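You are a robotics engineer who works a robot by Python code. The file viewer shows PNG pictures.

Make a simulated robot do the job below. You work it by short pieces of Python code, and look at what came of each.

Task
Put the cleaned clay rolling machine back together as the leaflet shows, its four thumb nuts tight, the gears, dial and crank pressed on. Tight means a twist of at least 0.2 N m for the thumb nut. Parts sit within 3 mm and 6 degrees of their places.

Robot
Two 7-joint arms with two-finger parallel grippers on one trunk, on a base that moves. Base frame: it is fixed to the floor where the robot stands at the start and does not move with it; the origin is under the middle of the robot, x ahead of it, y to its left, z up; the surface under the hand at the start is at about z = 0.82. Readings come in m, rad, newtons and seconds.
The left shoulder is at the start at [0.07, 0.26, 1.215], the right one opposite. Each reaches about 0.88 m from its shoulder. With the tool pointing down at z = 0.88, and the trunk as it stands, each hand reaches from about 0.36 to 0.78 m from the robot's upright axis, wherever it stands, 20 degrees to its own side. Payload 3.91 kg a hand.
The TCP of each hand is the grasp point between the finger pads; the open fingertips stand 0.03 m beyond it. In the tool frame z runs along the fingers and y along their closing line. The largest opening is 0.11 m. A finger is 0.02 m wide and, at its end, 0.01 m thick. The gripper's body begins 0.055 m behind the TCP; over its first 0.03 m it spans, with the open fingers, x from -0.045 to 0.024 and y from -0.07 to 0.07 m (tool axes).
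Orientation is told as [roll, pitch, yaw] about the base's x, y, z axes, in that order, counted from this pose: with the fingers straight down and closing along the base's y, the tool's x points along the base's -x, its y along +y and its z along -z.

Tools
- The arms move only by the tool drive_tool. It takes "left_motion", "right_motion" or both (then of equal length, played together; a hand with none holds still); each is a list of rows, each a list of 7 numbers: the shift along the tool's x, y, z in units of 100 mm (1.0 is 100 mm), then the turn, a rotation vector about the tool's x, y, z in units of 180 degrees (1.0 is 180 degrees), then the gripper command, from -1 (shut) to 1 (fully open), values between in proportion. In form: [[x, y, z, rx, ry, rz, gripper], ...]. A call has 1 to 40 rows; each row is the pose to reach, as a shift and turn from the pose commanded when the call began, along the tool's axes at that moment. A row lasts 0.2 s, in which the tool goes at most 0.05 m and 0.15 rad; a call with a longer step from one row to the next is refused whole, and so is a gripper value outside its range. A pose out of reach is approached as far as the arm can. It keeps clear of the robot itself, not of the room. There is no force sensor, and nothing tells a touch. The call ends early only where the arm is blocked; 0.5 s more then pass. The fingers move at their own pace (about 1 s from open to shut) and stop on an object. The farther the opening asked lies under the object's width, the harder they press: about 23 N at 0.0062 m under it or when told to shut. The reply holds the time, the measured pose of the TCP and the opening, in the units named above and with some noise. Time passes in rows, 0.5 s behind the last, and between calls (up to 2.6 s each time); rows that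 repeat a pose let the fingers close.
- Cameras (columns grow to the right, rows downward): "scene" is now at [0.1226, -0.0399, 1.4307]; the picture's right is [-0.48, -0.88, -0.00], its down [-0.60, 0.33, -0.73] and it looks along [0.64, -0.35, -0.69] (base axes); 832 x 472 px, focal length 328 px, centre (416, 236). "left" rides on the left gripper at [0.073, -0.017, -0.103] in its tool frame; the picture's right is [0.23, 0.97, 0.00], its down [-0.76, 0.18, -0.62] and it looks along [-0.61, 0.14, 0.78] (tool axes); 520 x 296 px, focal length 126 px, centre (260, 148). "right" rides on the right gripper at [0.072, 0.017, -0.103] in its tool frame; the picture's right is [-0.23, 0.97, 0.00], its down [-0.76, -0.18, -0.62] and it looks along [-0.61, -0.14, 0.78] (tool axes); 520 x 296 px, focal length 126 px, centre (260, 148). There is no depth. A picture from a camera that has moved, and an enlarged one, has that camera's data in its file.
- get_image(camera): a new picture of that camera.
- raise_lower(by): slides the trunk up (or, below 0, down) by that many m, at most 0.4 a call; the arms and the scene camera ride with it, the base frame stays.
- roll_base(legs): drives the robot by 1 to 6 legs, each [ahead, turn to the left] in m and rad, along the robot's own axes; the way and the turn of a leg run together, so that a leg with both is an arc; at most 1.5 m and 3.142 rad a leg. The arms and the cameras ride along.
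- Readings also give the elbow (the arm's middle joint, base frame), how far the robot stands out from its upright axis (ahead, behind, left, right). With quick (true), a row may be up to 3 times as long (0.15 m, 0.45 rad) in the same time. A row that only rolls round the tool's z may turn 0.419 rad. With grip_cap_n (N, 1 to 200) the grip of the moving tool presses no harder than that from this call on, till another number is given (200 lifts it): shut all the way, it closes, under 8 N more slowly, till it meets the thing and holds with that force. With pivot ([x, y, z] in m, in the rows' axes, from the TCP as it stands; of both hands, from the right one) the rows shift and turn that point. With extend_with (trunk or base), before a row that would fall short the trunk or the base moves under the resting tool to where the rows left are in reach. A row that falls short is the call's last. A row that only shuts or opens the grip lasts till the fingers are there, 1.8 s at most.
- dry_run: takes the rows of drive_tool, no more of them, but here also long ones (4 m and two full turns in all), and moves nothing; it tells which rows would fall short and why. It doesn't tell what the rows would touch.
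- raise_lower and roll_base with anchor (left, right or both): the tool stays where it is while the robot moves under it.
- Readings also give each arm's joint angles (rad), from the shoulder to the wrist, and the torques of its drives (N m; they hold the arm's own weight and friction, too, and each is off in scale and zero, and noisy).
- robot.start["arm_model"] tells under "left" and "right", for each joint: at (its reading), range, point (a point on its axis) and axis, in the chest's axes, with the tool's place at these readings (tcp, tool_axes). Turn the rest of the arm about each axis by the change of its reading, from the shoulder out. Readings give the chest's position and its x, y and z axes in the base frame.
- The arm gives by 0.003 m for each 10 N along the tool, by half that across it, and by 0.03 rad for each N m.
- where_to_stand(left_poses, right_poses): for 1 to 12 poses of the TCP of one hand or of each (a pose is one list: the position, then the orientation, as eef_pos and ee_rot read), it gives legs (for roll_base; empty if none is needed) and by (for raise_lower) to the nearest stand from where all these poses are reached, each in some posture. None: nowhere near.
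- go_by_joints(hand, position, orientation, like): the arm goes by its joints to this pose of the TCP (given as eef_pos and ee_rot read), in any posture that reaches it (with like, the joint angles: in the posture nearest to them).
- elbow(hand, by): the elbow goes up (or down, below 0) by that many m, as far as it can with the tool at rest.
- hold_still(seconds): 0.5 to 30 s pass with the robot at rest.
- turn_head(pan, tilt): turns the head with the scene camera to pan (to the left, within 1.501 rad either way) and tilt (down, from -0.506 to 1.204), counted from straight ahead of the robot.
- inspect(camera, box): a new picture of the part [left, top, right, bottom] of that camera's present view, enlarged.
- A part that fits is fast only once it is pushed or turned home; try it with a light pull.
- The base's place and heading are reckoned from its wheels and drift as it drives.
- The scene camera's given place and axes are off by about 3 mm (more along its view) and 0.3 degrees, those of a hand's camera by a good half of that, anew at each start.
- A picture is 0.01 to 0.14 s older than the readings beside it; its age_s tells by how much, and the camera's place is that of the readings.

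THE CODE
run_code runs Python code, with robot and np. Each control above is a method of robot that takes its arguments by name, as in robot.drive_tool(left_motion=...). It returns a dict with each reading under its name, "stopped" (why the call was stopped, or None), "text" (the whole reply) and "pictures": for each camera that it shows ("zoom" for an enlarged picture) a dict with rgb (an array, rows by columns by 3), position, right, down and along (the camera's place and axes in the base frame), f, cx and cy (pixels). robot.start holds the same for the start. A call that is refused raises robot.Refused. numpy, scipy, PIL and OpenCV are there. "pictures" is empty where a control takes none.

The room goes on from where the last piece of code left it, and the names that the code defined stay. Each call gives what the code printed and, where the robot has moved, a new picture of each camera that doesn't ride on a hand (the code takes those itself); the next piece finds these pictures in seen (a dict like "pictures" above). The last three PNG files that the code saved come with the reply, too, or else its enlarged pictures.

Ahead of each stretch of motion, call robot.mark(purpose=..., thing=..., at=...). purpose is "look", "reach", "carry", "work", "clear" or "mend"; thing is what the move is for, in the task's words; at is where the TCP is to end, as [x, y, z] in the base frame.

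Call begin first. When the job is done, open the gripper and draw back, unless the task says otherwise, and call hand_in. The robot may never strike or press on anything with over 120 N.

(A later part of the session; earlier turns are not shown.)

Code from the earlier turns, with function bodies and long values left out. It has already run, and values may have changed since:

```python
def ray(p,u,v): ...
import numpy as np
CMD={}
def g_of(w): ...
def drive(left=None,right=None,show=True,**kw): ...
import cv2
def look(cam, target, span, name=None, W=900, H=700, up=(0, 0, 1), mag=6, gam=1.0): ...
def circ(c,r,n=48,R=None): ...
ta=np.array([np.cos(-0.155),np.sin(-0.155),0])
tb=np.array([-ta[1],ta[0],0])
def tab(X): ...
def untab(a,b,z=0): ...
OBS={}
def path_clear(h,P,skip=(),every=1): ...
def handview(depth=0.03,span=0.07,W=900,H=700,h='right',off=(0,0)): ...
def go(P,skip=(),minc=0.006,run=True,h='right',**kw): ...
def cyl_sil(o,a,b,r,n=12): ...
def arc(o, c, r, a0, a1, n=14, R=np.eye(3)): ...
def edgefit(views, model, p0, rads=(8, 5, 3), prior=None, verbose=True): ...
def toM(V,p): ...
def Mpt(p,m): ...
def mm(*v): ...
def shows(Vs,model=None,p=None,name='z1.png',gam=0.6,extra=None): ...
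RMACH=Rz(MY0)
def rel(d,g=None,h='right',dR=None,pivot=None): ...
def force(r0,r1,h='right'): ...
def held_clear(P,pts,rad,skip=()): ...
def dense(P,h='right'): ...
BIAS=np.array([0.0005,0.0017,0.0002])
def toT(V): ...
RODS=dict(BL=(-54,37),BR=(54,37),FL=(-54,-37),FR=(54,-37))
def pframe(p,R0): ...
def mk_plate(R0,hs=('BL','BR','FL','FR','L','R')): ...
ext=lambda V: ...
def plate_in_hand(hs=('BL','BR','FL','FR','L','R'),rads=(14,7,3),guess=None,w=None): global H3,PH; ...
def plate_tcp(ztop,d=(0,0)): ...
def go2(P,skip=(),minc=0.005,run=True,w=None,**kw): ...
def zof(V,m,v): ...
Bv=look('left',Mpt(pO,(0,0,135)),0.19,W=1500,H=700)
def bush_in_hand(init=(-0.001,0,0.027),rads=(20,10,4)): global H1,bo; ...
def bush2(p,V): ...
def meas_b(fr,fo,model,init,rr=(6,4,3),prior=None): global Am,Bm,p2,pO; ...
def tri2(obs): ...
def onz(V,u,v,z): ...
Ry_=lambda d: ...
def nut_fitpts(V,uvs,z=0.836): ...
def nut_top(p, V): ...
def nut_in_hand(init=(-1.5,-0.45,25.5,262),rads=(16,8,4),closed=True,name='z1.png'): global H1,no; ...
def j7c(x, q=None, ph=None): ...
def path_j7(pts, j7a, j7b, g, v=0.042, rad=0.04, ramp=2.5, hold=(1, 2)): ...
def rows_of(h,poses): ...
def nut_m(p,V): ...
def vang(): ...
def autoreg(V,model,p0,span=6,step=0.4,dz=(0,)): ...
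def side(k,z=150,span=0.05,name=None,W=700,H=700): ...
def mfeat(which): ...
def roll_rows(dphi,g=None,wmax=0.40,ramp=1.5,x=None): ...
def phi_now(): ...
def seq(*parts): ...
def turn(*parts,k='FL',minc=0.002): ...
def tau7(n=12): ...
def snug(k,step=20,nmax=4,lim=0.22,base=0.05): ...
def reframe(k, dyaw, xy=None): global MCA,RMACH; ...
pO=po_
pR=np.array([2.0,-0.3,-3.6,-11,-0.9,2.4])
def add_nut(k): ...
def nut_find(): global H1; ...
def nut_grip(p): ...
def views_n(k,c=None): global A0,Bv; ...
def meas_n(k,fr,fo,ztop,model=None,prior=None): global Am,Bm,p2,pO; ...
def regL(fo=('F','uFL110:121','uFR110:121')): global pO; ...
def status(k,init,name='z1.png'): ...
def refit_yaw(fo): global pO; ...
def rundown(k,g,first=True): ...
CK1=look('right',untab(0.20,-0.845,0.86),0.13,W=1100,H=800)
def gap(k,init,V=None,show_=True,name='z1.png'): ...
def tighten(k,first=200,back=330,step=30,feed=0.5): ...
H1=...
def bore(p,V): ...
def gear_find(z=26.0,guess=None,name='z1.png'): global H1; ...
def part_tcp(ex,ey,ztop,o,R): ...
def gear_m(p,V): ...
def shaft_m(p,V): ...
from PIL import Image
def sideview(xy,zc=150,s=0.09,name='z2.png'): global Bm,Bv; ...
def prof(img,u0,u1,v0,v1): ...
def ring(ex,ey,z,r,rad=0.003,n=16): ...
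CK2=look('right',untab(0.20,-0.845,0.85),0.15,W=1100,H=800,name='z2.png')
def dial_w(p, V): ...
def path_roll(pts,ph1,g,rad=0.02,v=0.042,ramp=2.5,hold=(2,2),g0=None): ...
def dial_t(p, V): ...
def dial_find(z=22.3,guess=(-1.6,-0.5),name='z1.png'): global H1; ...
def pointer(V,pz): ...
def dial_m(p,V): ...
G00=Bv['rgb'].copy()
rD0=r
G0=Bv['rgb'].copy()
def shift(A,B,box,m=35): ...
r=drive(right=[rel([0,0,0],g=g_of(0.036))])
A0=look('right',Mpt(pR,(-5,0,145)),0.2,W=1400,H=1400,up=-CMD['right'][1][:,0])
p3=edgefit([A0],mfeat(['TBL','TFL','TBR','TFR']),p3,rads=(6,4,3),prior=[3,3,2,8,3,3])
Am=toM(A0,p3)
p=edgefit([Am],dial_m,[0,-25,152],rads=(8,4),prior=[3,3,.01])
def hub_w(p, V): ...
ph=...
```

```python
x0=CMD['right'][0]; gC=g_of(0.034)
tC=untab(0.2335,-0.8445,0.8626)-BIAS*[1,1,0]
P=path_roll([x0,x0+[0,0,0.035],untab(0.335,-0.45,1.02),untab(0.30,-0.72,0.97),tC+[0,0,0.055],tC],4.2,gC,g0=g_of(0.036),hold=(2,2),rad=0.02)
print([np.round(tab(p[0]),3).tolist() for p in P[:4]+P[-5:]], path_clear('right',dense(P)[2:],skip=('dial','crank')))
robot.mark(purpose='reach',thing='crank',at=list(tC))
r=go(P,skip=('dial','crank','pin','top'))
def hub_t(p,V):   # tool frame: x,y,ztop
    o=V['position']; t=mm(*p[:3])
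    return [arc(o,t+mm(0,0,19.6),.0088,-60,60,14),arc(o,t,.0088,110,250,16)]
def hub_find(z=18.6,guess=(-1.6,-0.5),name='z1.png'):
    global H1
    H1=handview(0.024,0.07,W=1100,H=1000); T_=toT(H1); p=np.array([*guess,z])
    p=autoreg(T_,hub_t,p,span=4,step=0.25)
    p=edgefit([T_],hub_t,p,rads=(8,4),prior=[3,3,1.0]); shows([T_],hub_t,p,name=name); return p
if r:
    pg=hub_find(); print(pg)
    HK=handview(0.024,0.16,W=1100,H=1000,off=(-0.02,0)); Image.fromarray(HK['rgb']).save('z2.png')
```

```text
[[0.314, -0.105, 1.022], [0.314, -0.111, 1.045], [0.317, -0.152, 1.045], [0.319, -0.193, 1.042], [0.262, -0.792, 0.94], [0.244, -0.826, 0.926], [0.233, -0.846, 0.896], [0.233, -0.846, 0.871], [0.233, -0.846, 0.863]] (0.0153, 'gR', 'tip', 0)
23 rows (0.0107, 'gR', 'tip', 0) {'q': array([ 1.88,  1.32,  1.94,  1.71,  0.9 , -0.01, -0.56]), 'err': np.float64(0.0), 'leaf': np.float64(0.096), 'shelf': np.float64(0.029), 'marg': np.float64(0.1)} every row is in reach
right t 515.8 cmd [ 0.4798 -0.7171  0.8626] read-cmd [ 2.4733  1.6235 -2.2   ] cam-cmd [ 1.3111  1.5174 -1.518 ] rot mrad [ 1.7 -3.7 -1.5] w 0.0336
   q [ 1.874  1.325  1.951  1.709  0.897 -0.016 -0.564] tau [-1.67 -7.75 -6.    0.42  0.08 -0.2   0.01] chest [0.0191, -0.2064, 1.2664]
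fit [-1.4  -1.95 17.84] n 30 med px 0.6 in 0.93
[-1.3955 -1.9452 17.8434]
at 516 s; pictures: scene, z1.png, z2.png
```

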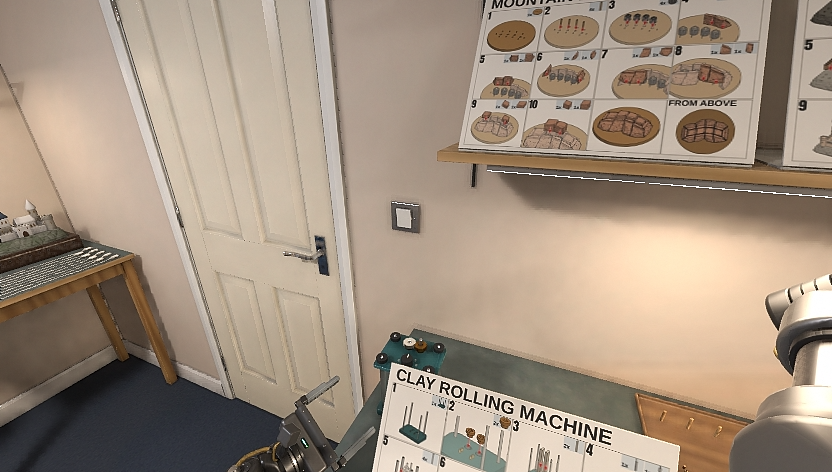

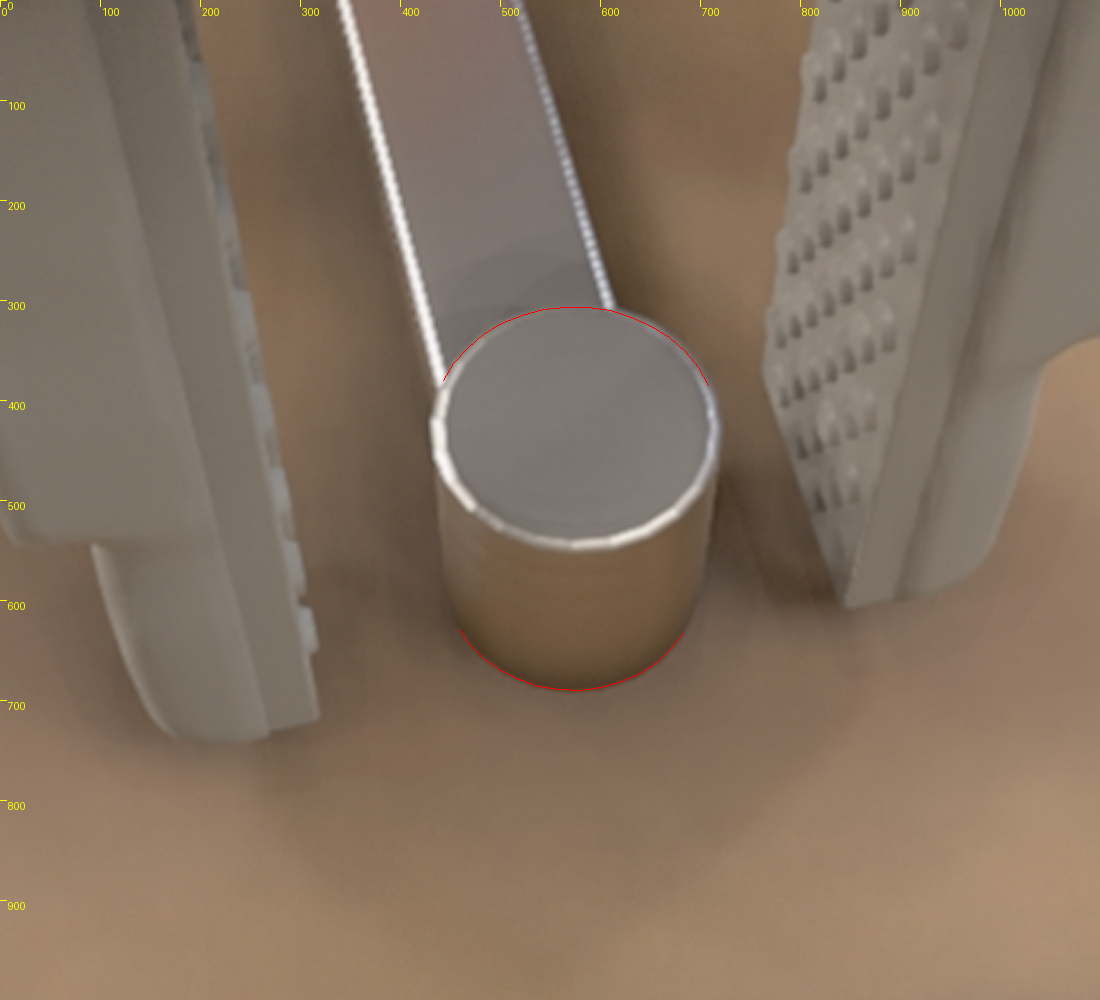

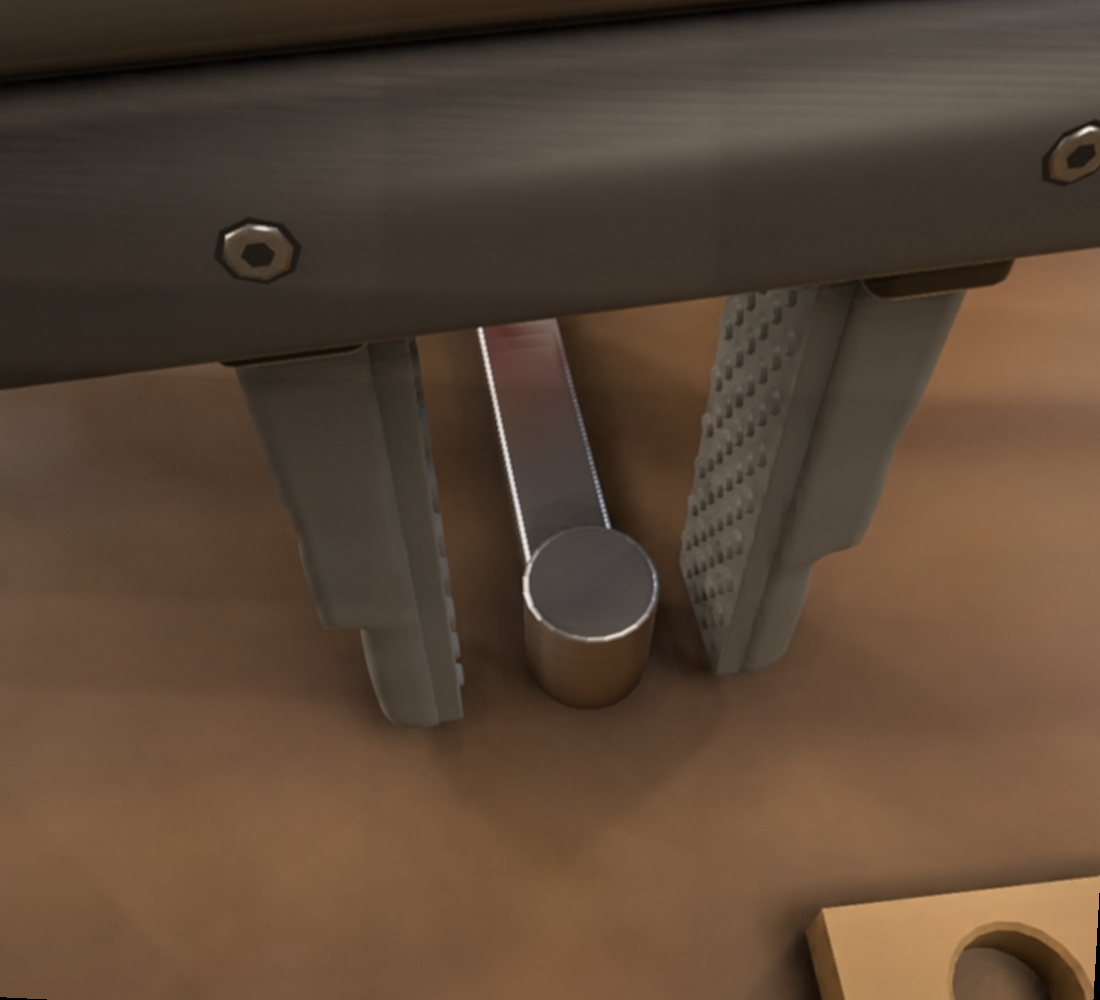

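```python
def hub_tilt(p,V):   # a,b,height,r,tilt(mrad, top toward -a)
    o=V['position']; c=untab(p[0]*1e-3,p[1]*1e-3,0.824); ax=np.array([0,0,1.])-ta*p[4]*1e-3; t=c+ax*p[2]*1e-3
    return cyl_sil(o,c+ax*0.010,c+ax*0.018,p[3]*1e-3,8)[:2]+[cyl_sil(o,c+ax*0.001,c+ax*0.010,p[3]*1e-3,8)[0]]+[arc(o,c,p[3]*1e-3,-50,50,14),arc(o,t,p[3]*1e-3,110,250,16)]
ph=edgefit([CK1],hub_tilt,[232.9,-845,19.2,8.8,0],rads=(6,4,3),prior=[3,3,3,1,60]); shows([CK1],hub_tilt,ph,name='z1.png')
# arm edges: straight lines seen from two cameras
def line2(V,p0,p1):
    o,d0=ray(V,*p0); o,d1=ray(V,*p1); n=np.cross(d0,d1); return n/np.linalg.norm(n)
n1=line2(CK1,(260,558),(720,643)); n2=line2(HK,(481,330),(527,555)); d=np.cross(n1,n2); d/=np.linalg.norm(d); print(d@ta,d@tb,d[2])
n1=line2(CK1,(368,505),(730,567)); n2=line2(HK,(556,320),(609,526)); d=np.cross(n1,n2); d/=np.linalg.norm(d); print(d@ta,d@tb,d[2])
```

```text
fit [ 232.89 -844.97   19.06    8.82   -3.34] n 53 med px 0.24 in 1.0
-0.997508959785368 -0.0705095670427518 -0.002067874115393285
-0.9978686270999817 -0.06371439642436853 -0.014095344546210097
at 516 s; pictures: z1.png
```

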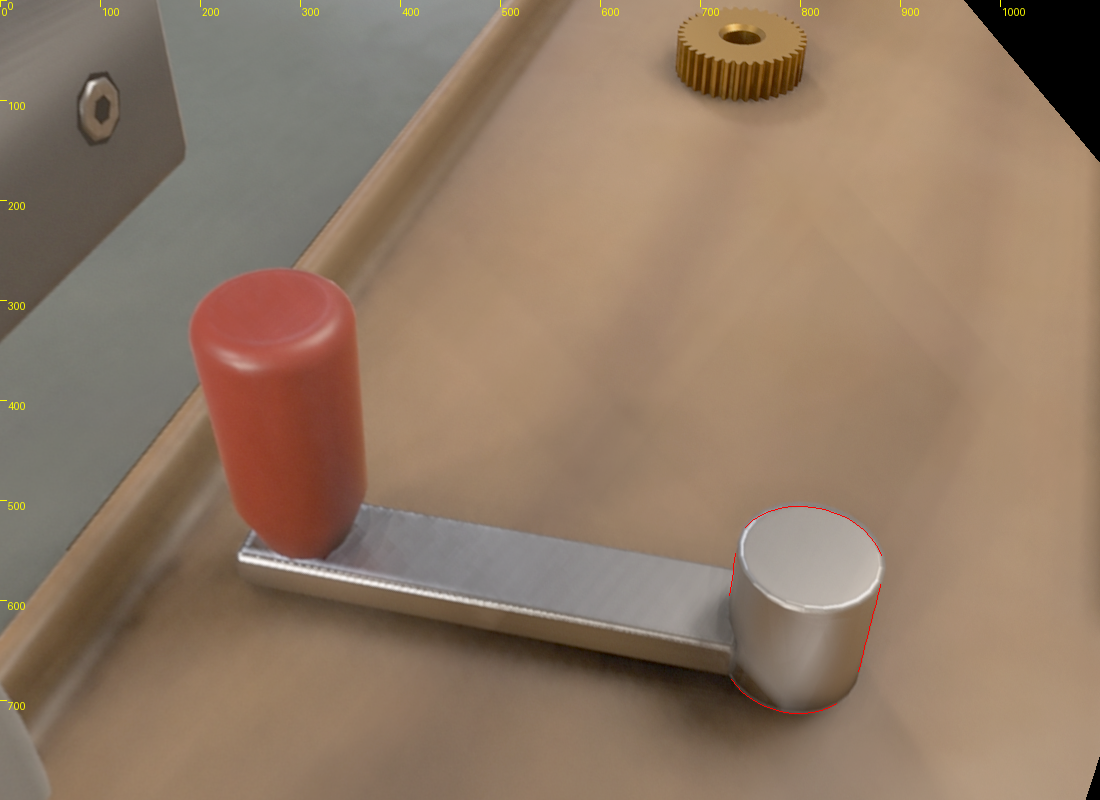

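```python
x,R,g=CMD['right']; x1=x+R@mm(pg[0]+1.6,pg[1]+0.5,0)
r=drive(right=[(x1,R,gC),(x1,R,-1.0)])
pg=hub_find(z=17.84); print(pg)
def arm_t(p,V):  # angle mrad, lateral offset, half width ; top edges of the arm at z = hub top + 13.6
    z=pg[2]+13.6; u=np.array([-np.cos(p[0]*1e-3),-np.sin(p[0]*1e-3),0]); n=np.array([-u[1],u[0],0])
    return [np.array([mm(pg[0],pg[1],z)+(u*s+n*(p[1]+k*p[2]))*1e-3 for s in np.linspace(20,52,16)]) for k in (-1,1)]
HK=handview(0.024,0.09,W=1100,H=1100,off=(-0.015,0)); T_=toT(HK)
pa=edgefit([T_],arm_t,[0,0,7],rads=(12,6,4),prior=[100,2,1]); shows([T_],arm_t,pa,name='z2.png')
```

```text
right t 516.6 cmd [ 0.4801 -0.7157  0.8626] read-cmd [ 0.9516  1.6998 -1.3   ] cam-cmd [ 2.4379  1.8547 -1.0918] rot mrad [ 2.6 -3.6  0.4] w 0.0173
   q [ 1.874  1.323  1.953  1.712  0.895 -0.016 -0.565] tau [-1.17 -7.63 -6.11  0.02  0.21 -0.11  0.09] chest [0.0191, -0.2065, 1.2663]
fit [-1.1  -0.25 17.46] n 29 med px 0.89 in 0.83
[-1.0991 -0.2452 17.4608]
fit [-18.6    0.4    7.46] n 21 med px 1.08 in 0.9
at 517 s; pictures: scene, z1.png, z2.png
```

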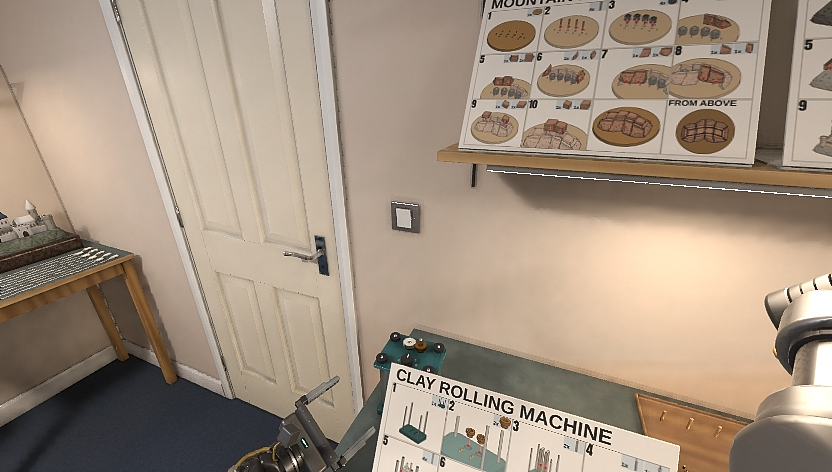

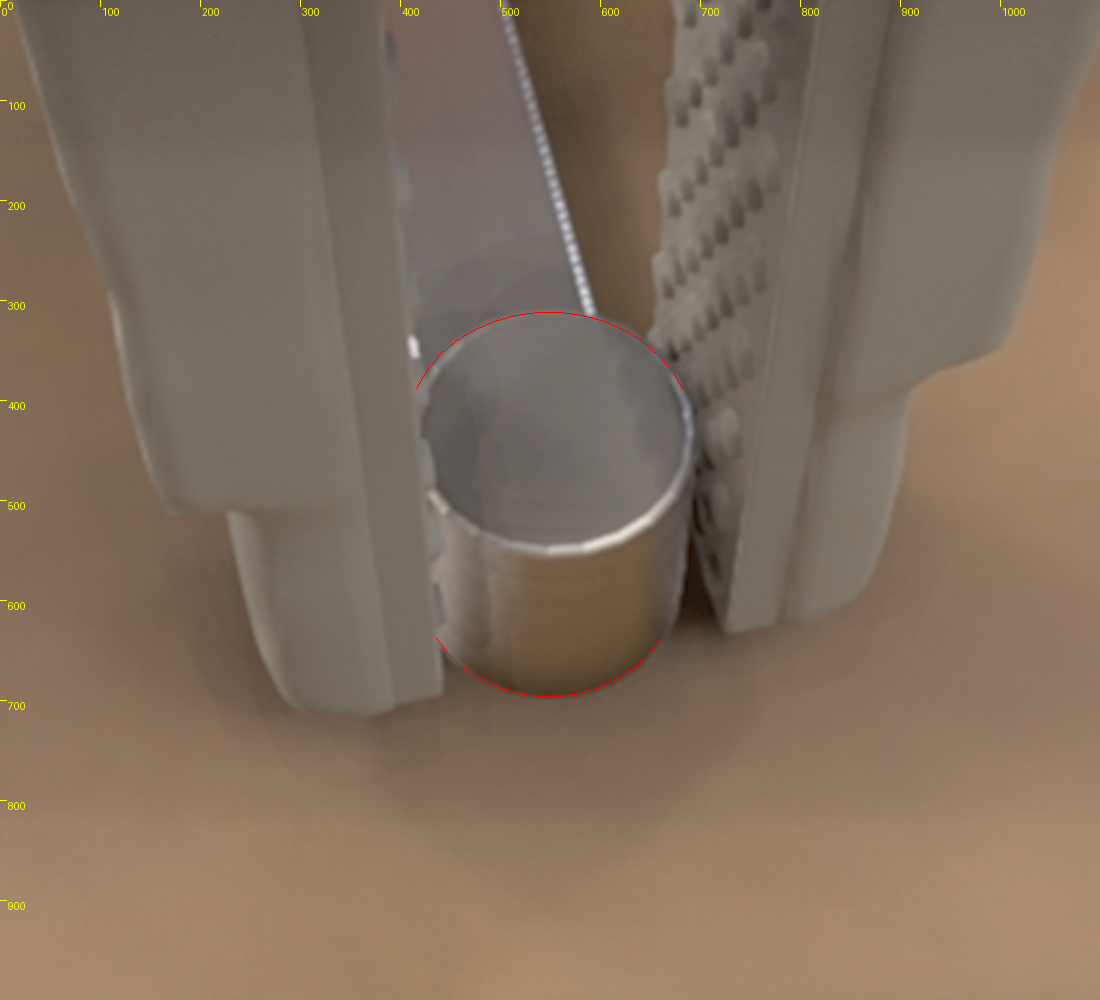

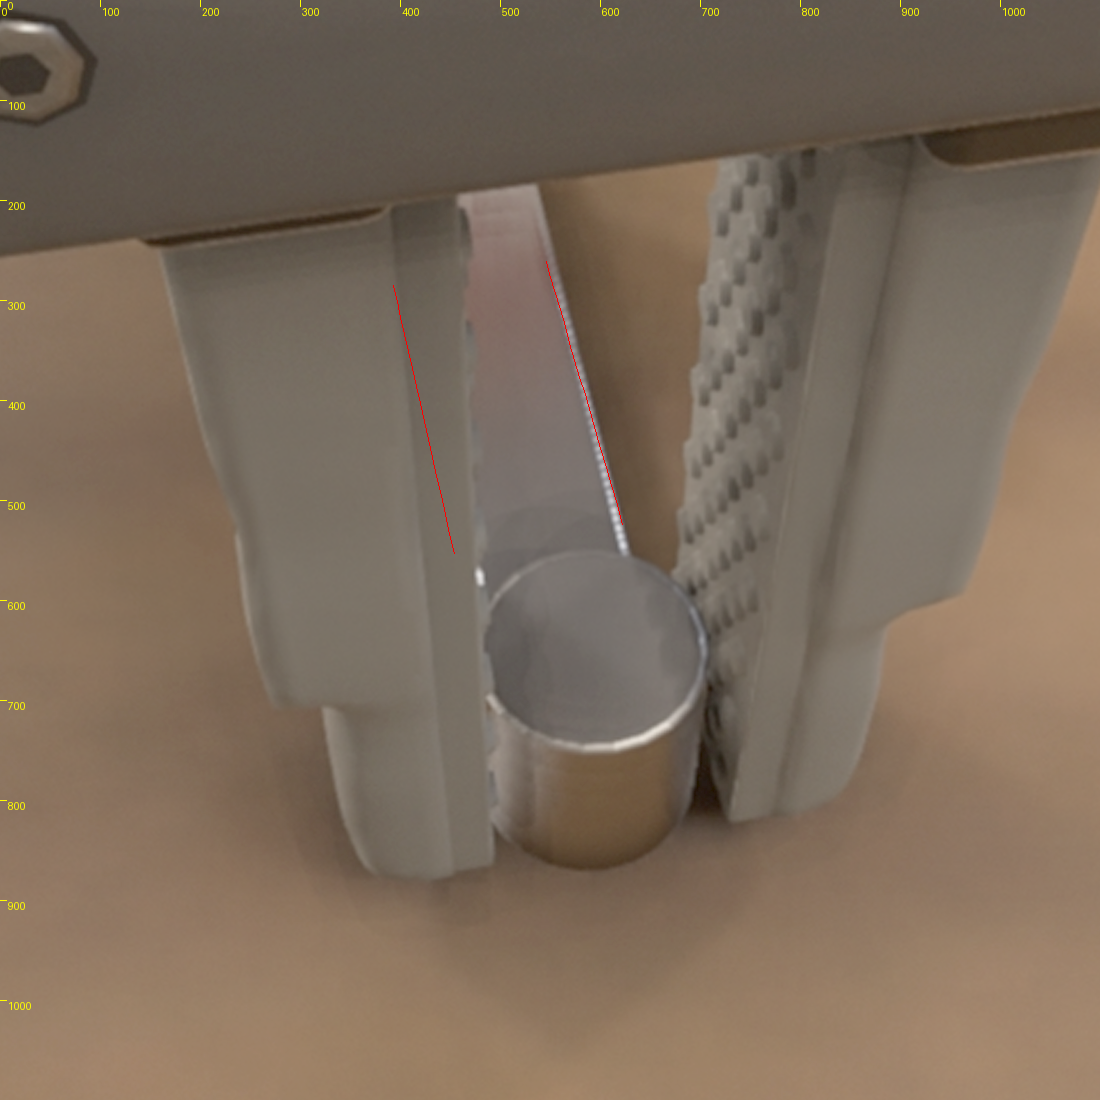

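```python
OBS.pop('crank',None)
co_t=mm(pg[0],0,17.8); RC=Ry_(92)
xh=part_tcp(14,25,191.8,co_t,RC)+RMACH@mm(-0.7,0.2,0)
x=CMD['right'][0]
P=path_roll([x,x+[0,0,0.06],untab(0.31,-0.71,0.98),untab(0.35,-0.45,1.04),xh+[0,0,0.018],xh],92,-1.,hold=(2,5),rad=0.012)
print([np.round(tab(p[0]),3).tolist() for p in P[:3]+P[-6:]])
CP=[co_t+mm(9*np.cos(t),9*np.sin(t),19.6) for t in np.linspace(0,6.28,10)]+[co_t+mm(-s,k*7,19.6) for s in range(10,80,8) for k in (-1,1)]+[co_t+mm(-66+10*np.cos(t),10*np.sin(t),z) for t in np.linspace(0,6.28,8) for z in (0,-27)]
D_=dense(P); print(held_clear(D_[5:-6],CP,0.0), held_clear(D_,CP,0.0,skip=[k for k in OBS if k!='leaf']))
robot.mark(purpose='carry',thing='crank',at=list(xh))
go2(P,minc=0.004,run=False)
```

```text
[[0.233, -0.845, 0.871], [0.233, -0.845, 0.895], [0.241, -0.832, 0.928], [0.359, -0.258, 1.054], [0.361, -0.217, 1.057], [0.363, -0.176, 1.059], [0.364, -0.136, 1.062], [0.365, -0.117, 1.054], [0.365, -0.117, 1.046]]
(0.024, 'roR', 112) (0.0945, 'leaf', 63)
Traceback (most recent call last):
  File "code230", line 11, in <module>
    go2(P,minc=0.004,run=False)
    ~~~^^^^^^^^^^^^^^^^^^^^^^^^
  File "code137", line 3, in go2
    c=path_clear('right',[(x,R,max(g,g_of(w)) if g<=-0.999 else g) for x,R,g in dense(P)],skip); a=arm_check('right',P); t=dry('right',P) if len(P)<=40 else 'too long'
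                                                                                                   ~~~~~~~~~^^^^^^^^^^^
  File "code52", line 8, in arm_check
    cp,cR=chest(); q=np.array(LAST[h+'_joint angles']) if q is None else q; cl=cs=1; E=0; m=9
          ~~~~~^^
  File "code52", line 6, in chest
    ax=np.array(LAST['chest axes']); return np.r_[CP[:2],LAST['chest position'][2]],CR
                                            ~~~~~^^^^^^^^^^^^^^^^^^^^^^^^^^^^^^^^^^
ValueError: all the input arrays must have same number of dimensions, but the array at index 0 has 2 dimension(s) and the array at index 1 has 1 dimension(s)
at 517 s; pictures: none, as the robot has not moved
```

```python
CKP=CP; CP=np.array([0.0196,-0.2064,1.266])
import types
mine={'DP','GP','RD','RC','V1','V2','HA','HB','G0','D_','shift','ring','pointer','pa','ph','pd','d','n1','n2','HK','tC','tD','tW','gC','gD','R90','OD','CP','xh','xg','piv','dz','f','ps','p3','q','m0','m1','zt','k','v','V','V_','T_','prof','sideview'}
for n_,f_ in list(globals().items()):
    if isinstance(f_,types.FunctionType) and n_ not in mine:
        def names(c):
            s=set(c.co_names)
            for k_ in c.co_consts:
                if isinstance(k_,types.CodeType): s|=names(k_)
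            return s
        u_=names(f_.__code__)&mine
        if u_: print(n_,u_,end='; ')
print()
go2(P,minc=0.004,run=False)
```

```text
chest {'CP'}; f_ {'piv'}; 
23 rows (0.0116, 'roR', 'tip', 123) {'q': array([ 1.87, -0.15,  2.09,  1.2 ,  1.23,  0.44, -0.13]), 'err': np.float64(0.0), 'leaf': np.float64(0.113), 'shelf': np.float64(0.027), 'marg': np.float64(0.2)} every row is in reach
NOT RUN
at 517 s; pictures: scene
```

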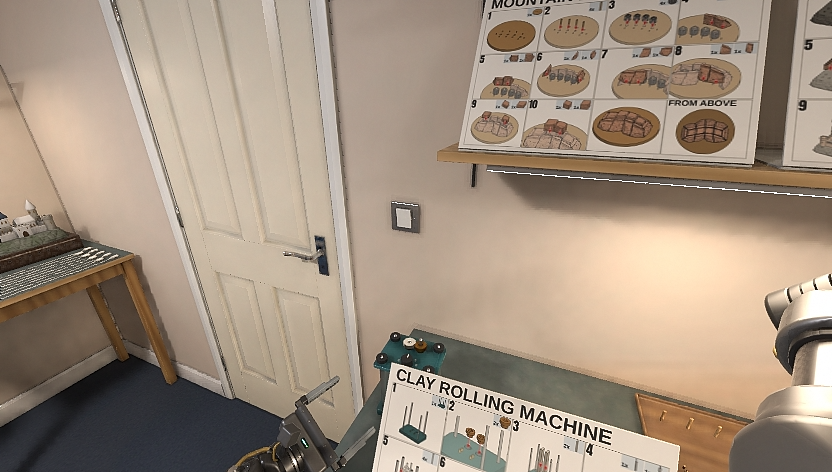

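```python
r=go2(P,minc=0.004)
if r:
    rH=r
    A0=look('right',Mpt(pR,(0,5,150)),0.2,W=1400,H=1400,up=-CMD['right'][1][:,0]); Image.fromarray(A0['rgb']).save('z1.png')
    Bv=look('left',Mpt(pO,(35,25,175)),0.15,W=1400,H=1000); Image.fromarray(Bv['rgb']).save('z2.png')
    pg=hub_find(z=17.6,guess=pg[:2],name='z3.png'); print(pg)
```

```text
23 rows (0.0116, 'roR', 'tip', 123) {'q': array([ 1.87, -0.15,  2.09,  1.2 ,  1.23,  0.44, -0.13]), 'err': np.float64(0.0), 'leaf': np.float64(0.113), 'shelf': np.float64(0.027), 'marg': np.float64(0.2)} every row is in reach
right t 521.6 cmd [ 0.7228 -0.017   1.0456] read-cmd [-0.7718  2.7266 -0.2385] cam-cmd [-1.3822  3.1339 -0.2769] rot mrad [ 2.3 -7.  -0.5] w 0.0172
   q [ 1.902 -0.148  2.166  1.225  1.155  0.483 -0.166] tau [25.75 -1.81 -6.3  -2.55  0.04 -0.17  0.01] chest [0.0184, -0.2064, 1.2639]
fit [-0.79 -0.45 17.23] n 30 med px 0.67 in 0.93
[-0.7854 -0.4536 17.2291]
at 522 s; pictures: scene, z1.png, z2.png, z3.png
```

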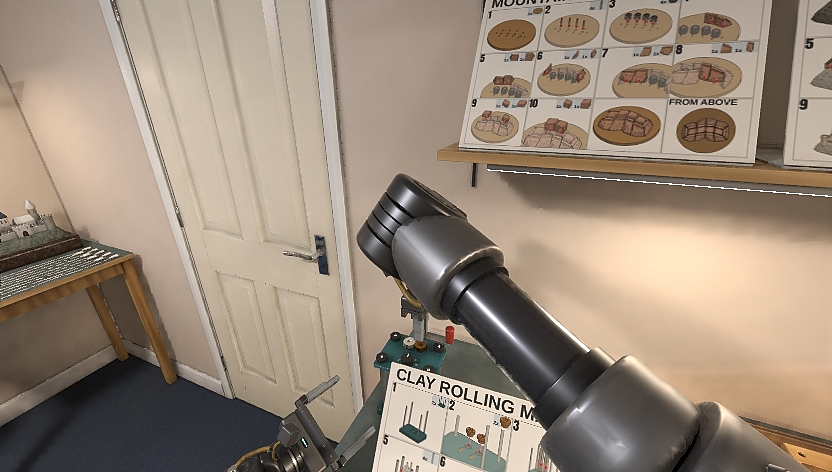

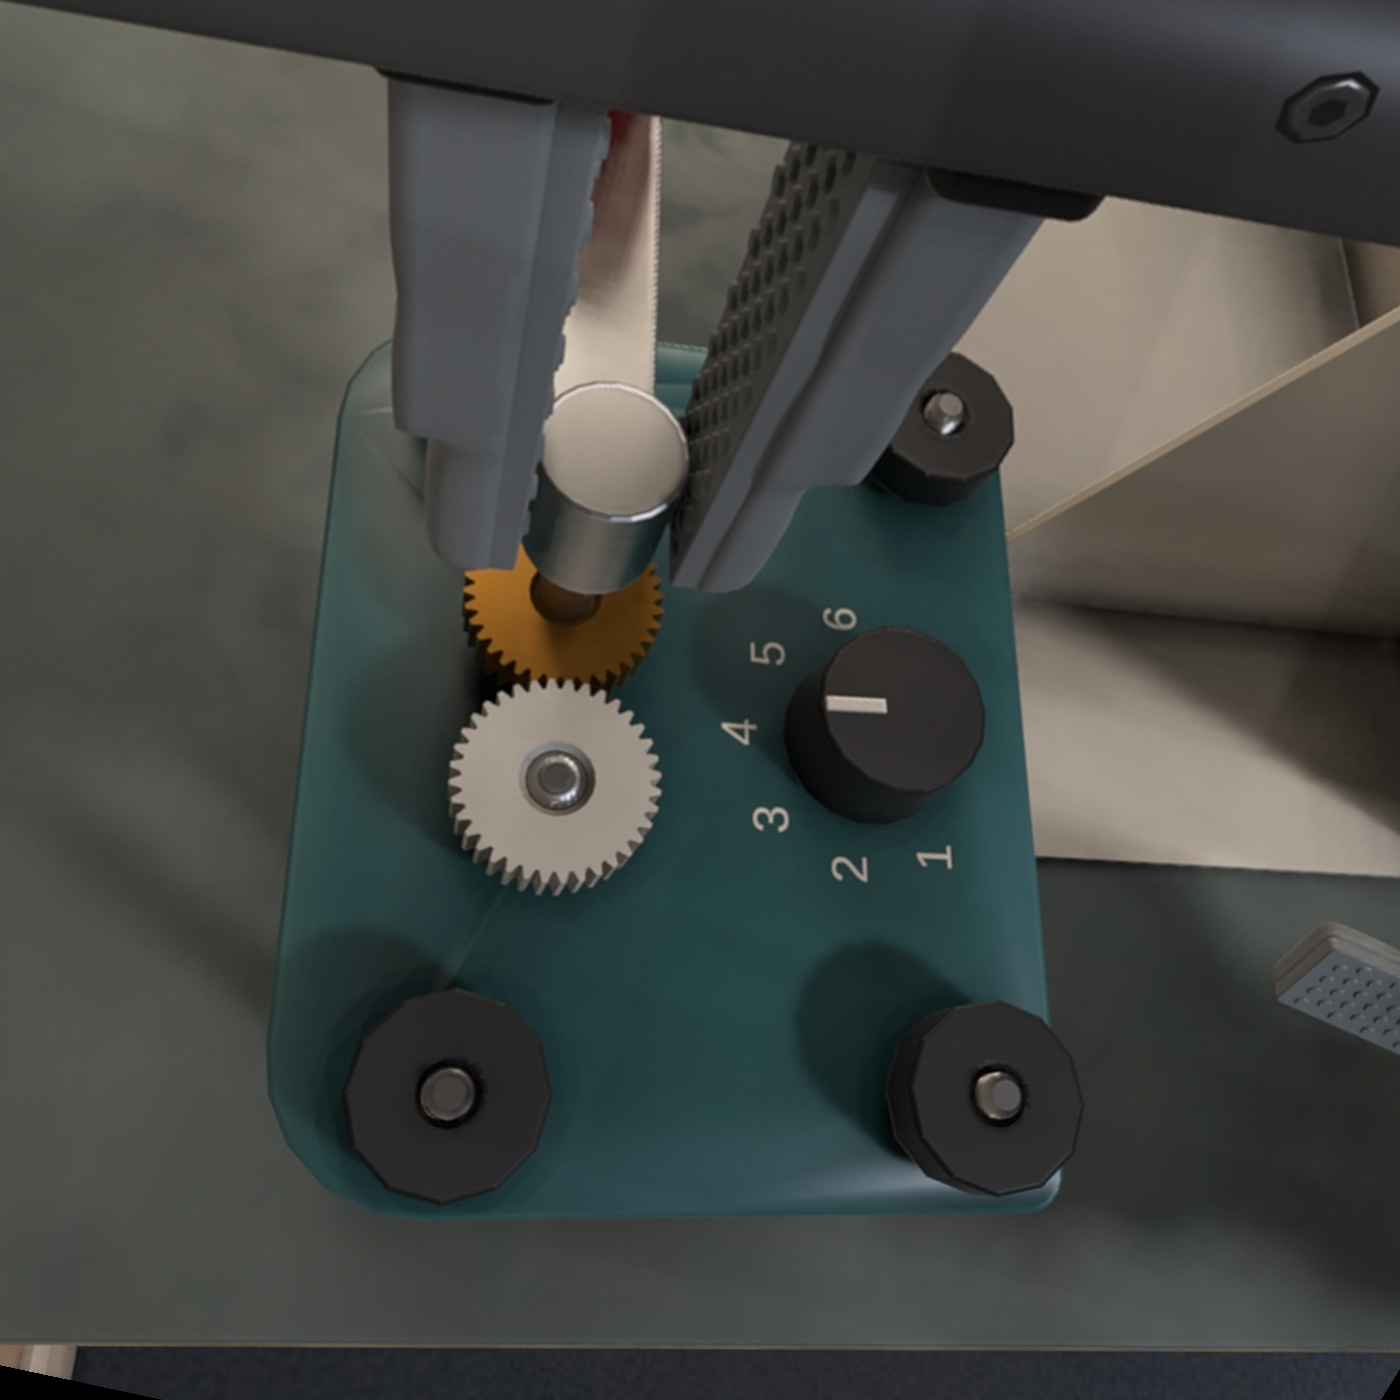

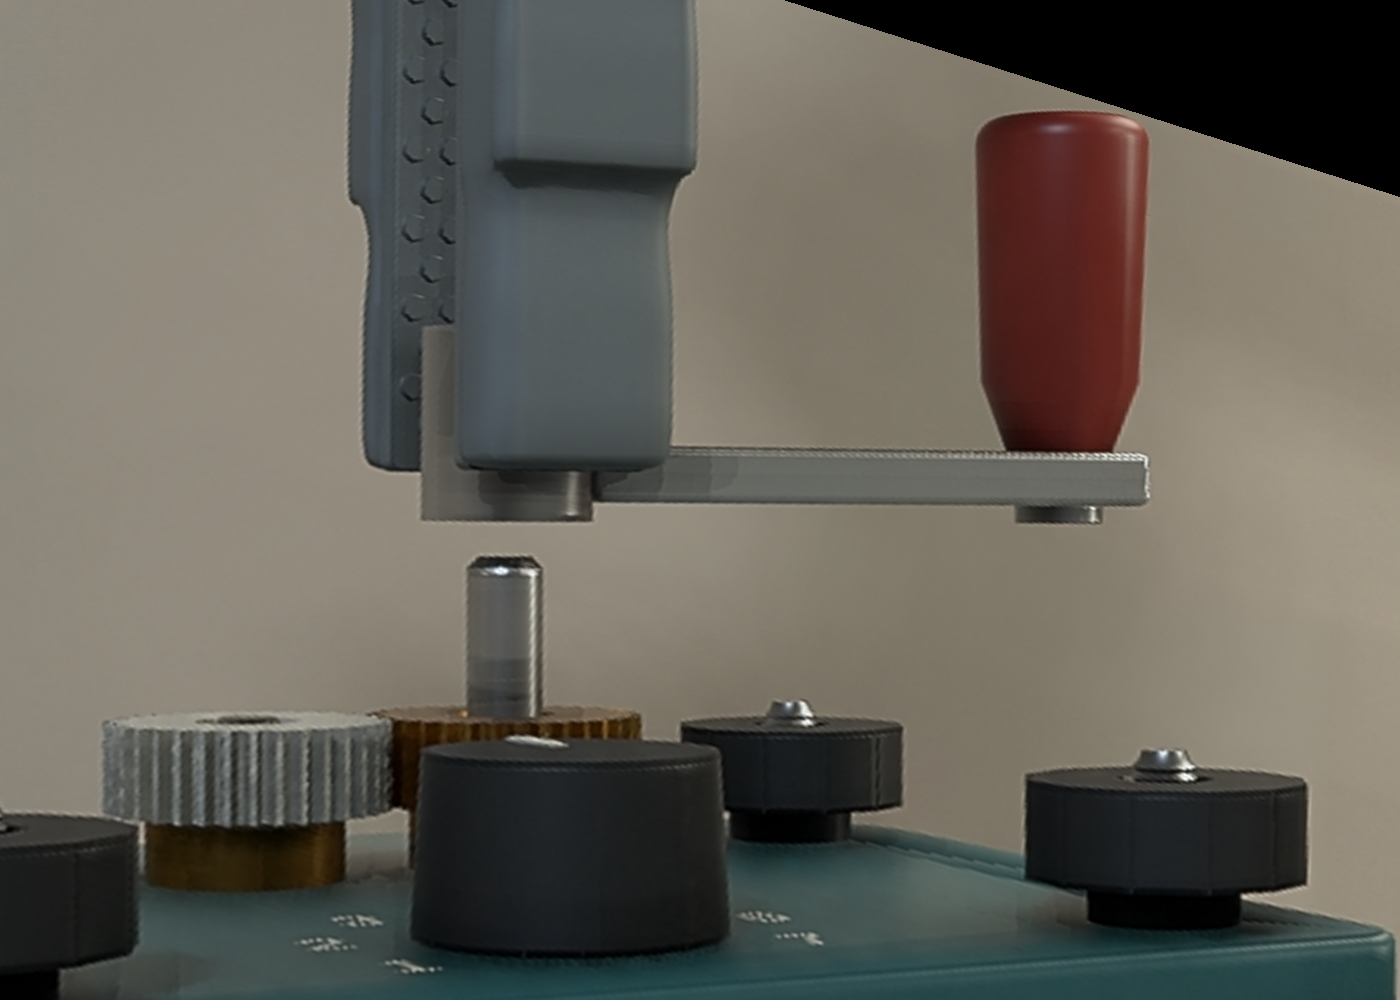

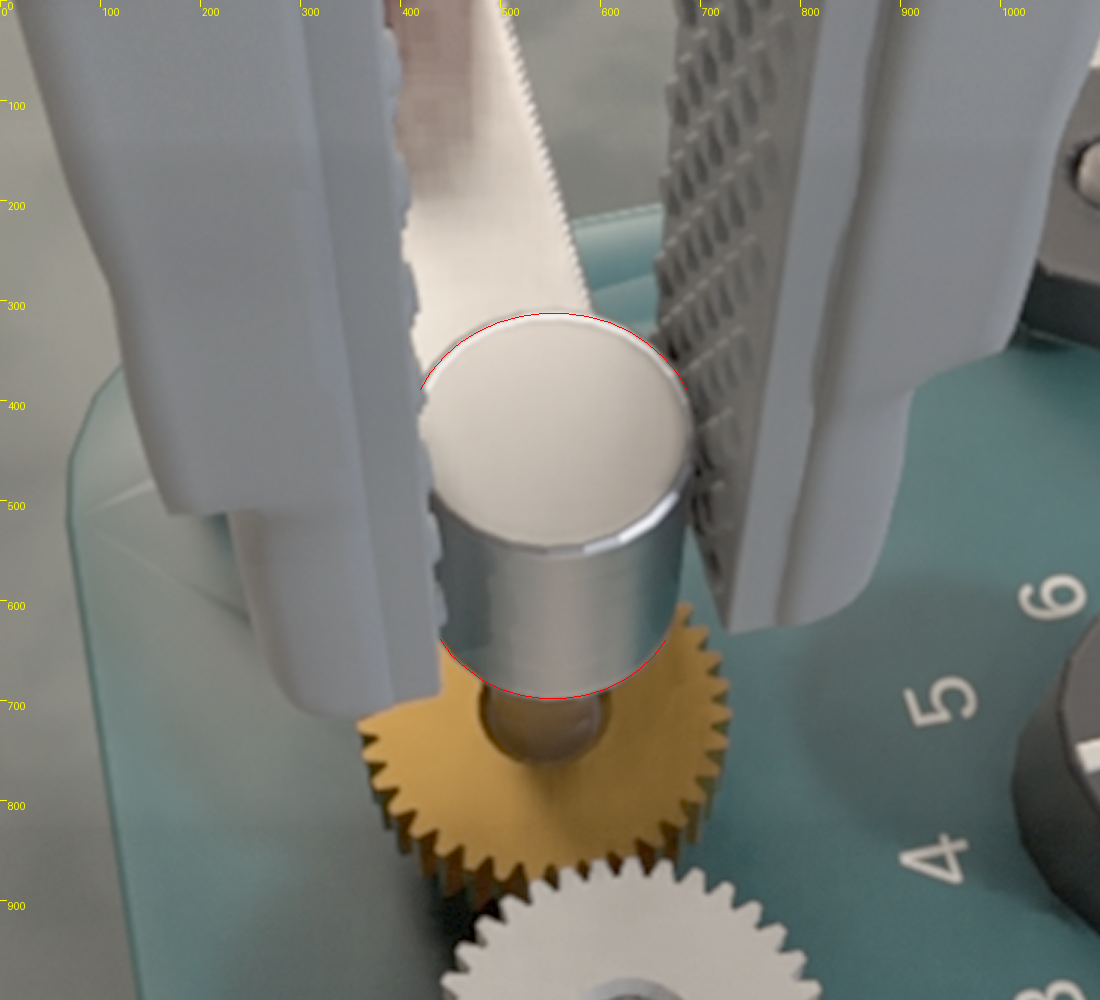

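```python
fe=mfeat(['TBL','TFL','TFR'])
p3=autoreg(A0,fe,p3); p3=edgefit([A0],fe,p3,rads=(6,4,3),prior=[3,3,2,8,.5,.5]); Am=toM(A0,p3)
def hub_m(p,V):
    o=V['position']; t=mm(*p[:3]); return [arc(o,t-mm(0,0,19.8),.0089,-45,45,14),arc(o,t,.0089,125,235,16)]
p=edgefit([Am],hub_m,[14,25,191.7],rads=(10,5,3),prior=[3,3,.3]); print('hub',p)
pb=edgefit([Am],lambda q,V:[arc(V['position'],mm(q[0],q[1],152.0),.00515,-90,90,16)],[14,25],rads=(8,4),prior=[2,2]); print('bore',pb)
def arm_m(q,V):
    u=np.array([np.cos(q[0]*1e-3),np.sin(q[0]*1e-3),0]); n=np.array([-u[1],u[0],0])
    return [np.array([mm(p[0],p[1],p[2]-12.5)+(u*s-n*q[1])*1e-3 for s in np.linspace(20,58,20)])]
qa=edgefit([Am],arm_m,[0,7],rads=(12,6,4),prior=[100,1]); print('arm',qa)
shows([Am],hub_m,p,name='z1.png',extra=lambda V:arm_m(qa,V)+[circ(mm(*pb,152),.00515),circ(mm(-14,25,152.3),.002)]+[circ(mm(*RODS[k],151.5),.0018) for k in RODS])
Bm=toM(Bv,pO)
def onplane(V,u,v,ax,val):
    o,d=ray(V,u,v); return (o+d*(val*1e-3-o[ax])/d[ax])*1e3
print('side hub',onplane(Bm,507,520,1,25),'knob stud',onplane(Bm,1059,523,1,25))
```

```text
fit [  1.81  -0.63  -4.75 -24.51  -1.13   1.79] n 36 med px 0.3 in 1.0
fit [ 14.16  24.06 191.73] n 30 med px 0.35 in 1.0
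hub [ 14.1581  24.0579 191.7305]
fit [14.23 24.94] n 16 med px 0.11 in 1.0
bore [14.2258 24.9354]
fit [-14.63   6.5 ] n 20 med px 0.28 in 1.0
arm [-14.6259   6.4965]
side hub [ 12.7669  25.     172.8454] knob stud [ 80.3516  25.     172.5396]
at 522 s; pictures: z1.png
```

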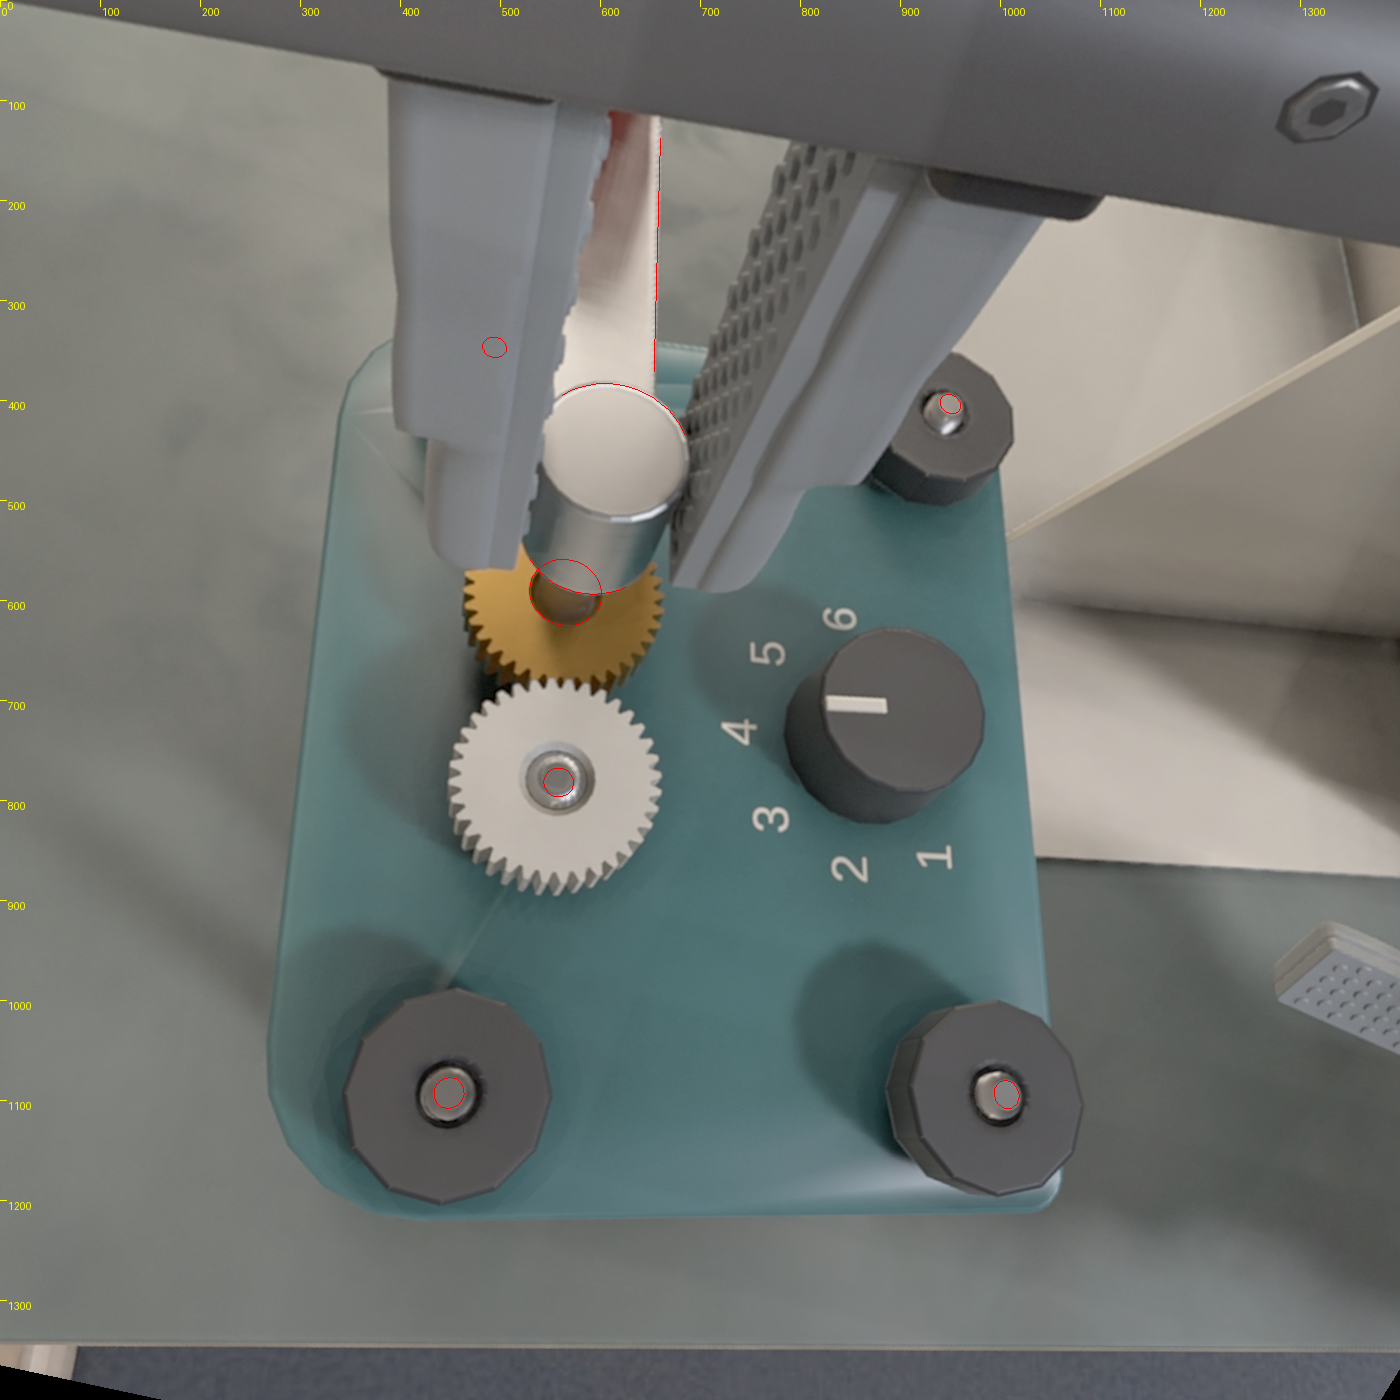

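```python
piv=CMD['right'][0]+CMD['right'][1]@mm(pg[0]+1.6,0,30)
robot.mark(purpose='work',thing='crank',at=list(rel([0.15,0.85,-25])[0]))
P=[rel([0.15,0.85,z],dR=[0,0,13],pivot=piv) for z in (-1.2,-3.5,-6.5,-10)]
r=drive(right=P); f=force(rH,r); print(f, r['right_eef_pos'], CMD['right'][0], r['right_gripper_width'])
if f[0][2]>-4:
    r=drive(right=[rel([0,0,z]) for z in (-3.5,-7,-9.3)]); rK0=r; print(force(rH,r), r['right_eef_pos'], CMD['right'][0], r['right_gripper_width'])
sideview((30,25),zc=160,s=0.13); G00=Bv['rgb'].copy()
HA0=handview(0.024,0.07,W=1100,H=1000); Image.fromarray(HA0['rgb']).save('z3.png')
```

```text
right t 522.7 cmd [ 0.7236 -0.0173  1.0356] read-cmd [ 0.0918  3.5786 -0.8385] cam-cmd [-0.7438  2.6702  0.4286] rot mrad [ 2.5 -6.6 -0.2] w 0.0172
   q [ 1.881 -0.143  2.166  1.215  1.148  0.471 -0.178] tau [26.17 -1.08 -6.13 -2.69 -0.07 -0.19  0.03] chest [0.0183, -0.2065, 1.2639]
(array([0.2, 0.6, 0.4]), array([-0.05,  0.05, -0.02])) [0.7237, -0.0137, 1.0348] [ 0.7236 -0.0173  1.0356] 0.0172
right t 523.6 cmd [ 0.7236 -0.0173  1.0263] read-cmd [ 0.9918  3.2786 -1.5385] cam-cmd [-0.1229  3.2466  0.0725] rot mrad [ 3.3 -6.6  0.1] w 0.0172
   q [ 1.864 -0.145  2.168  1.213  1.138  0.457 -0.18 ] tau [26.15 -1.41 -6.22 -2.71 -0.11 -0.27  0.05] chest [0.0181, -0.2065, 1.2639]
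(array([-0.3,  0.7,  0.3]), array([-0.03,  0.03, -0.04])) [0.7246, -0.014, 1.0248] [ 0.7236 -0.0173  1.0263] 0.0172
at 524 s; pictures: scene, z2.png, z3.png
```

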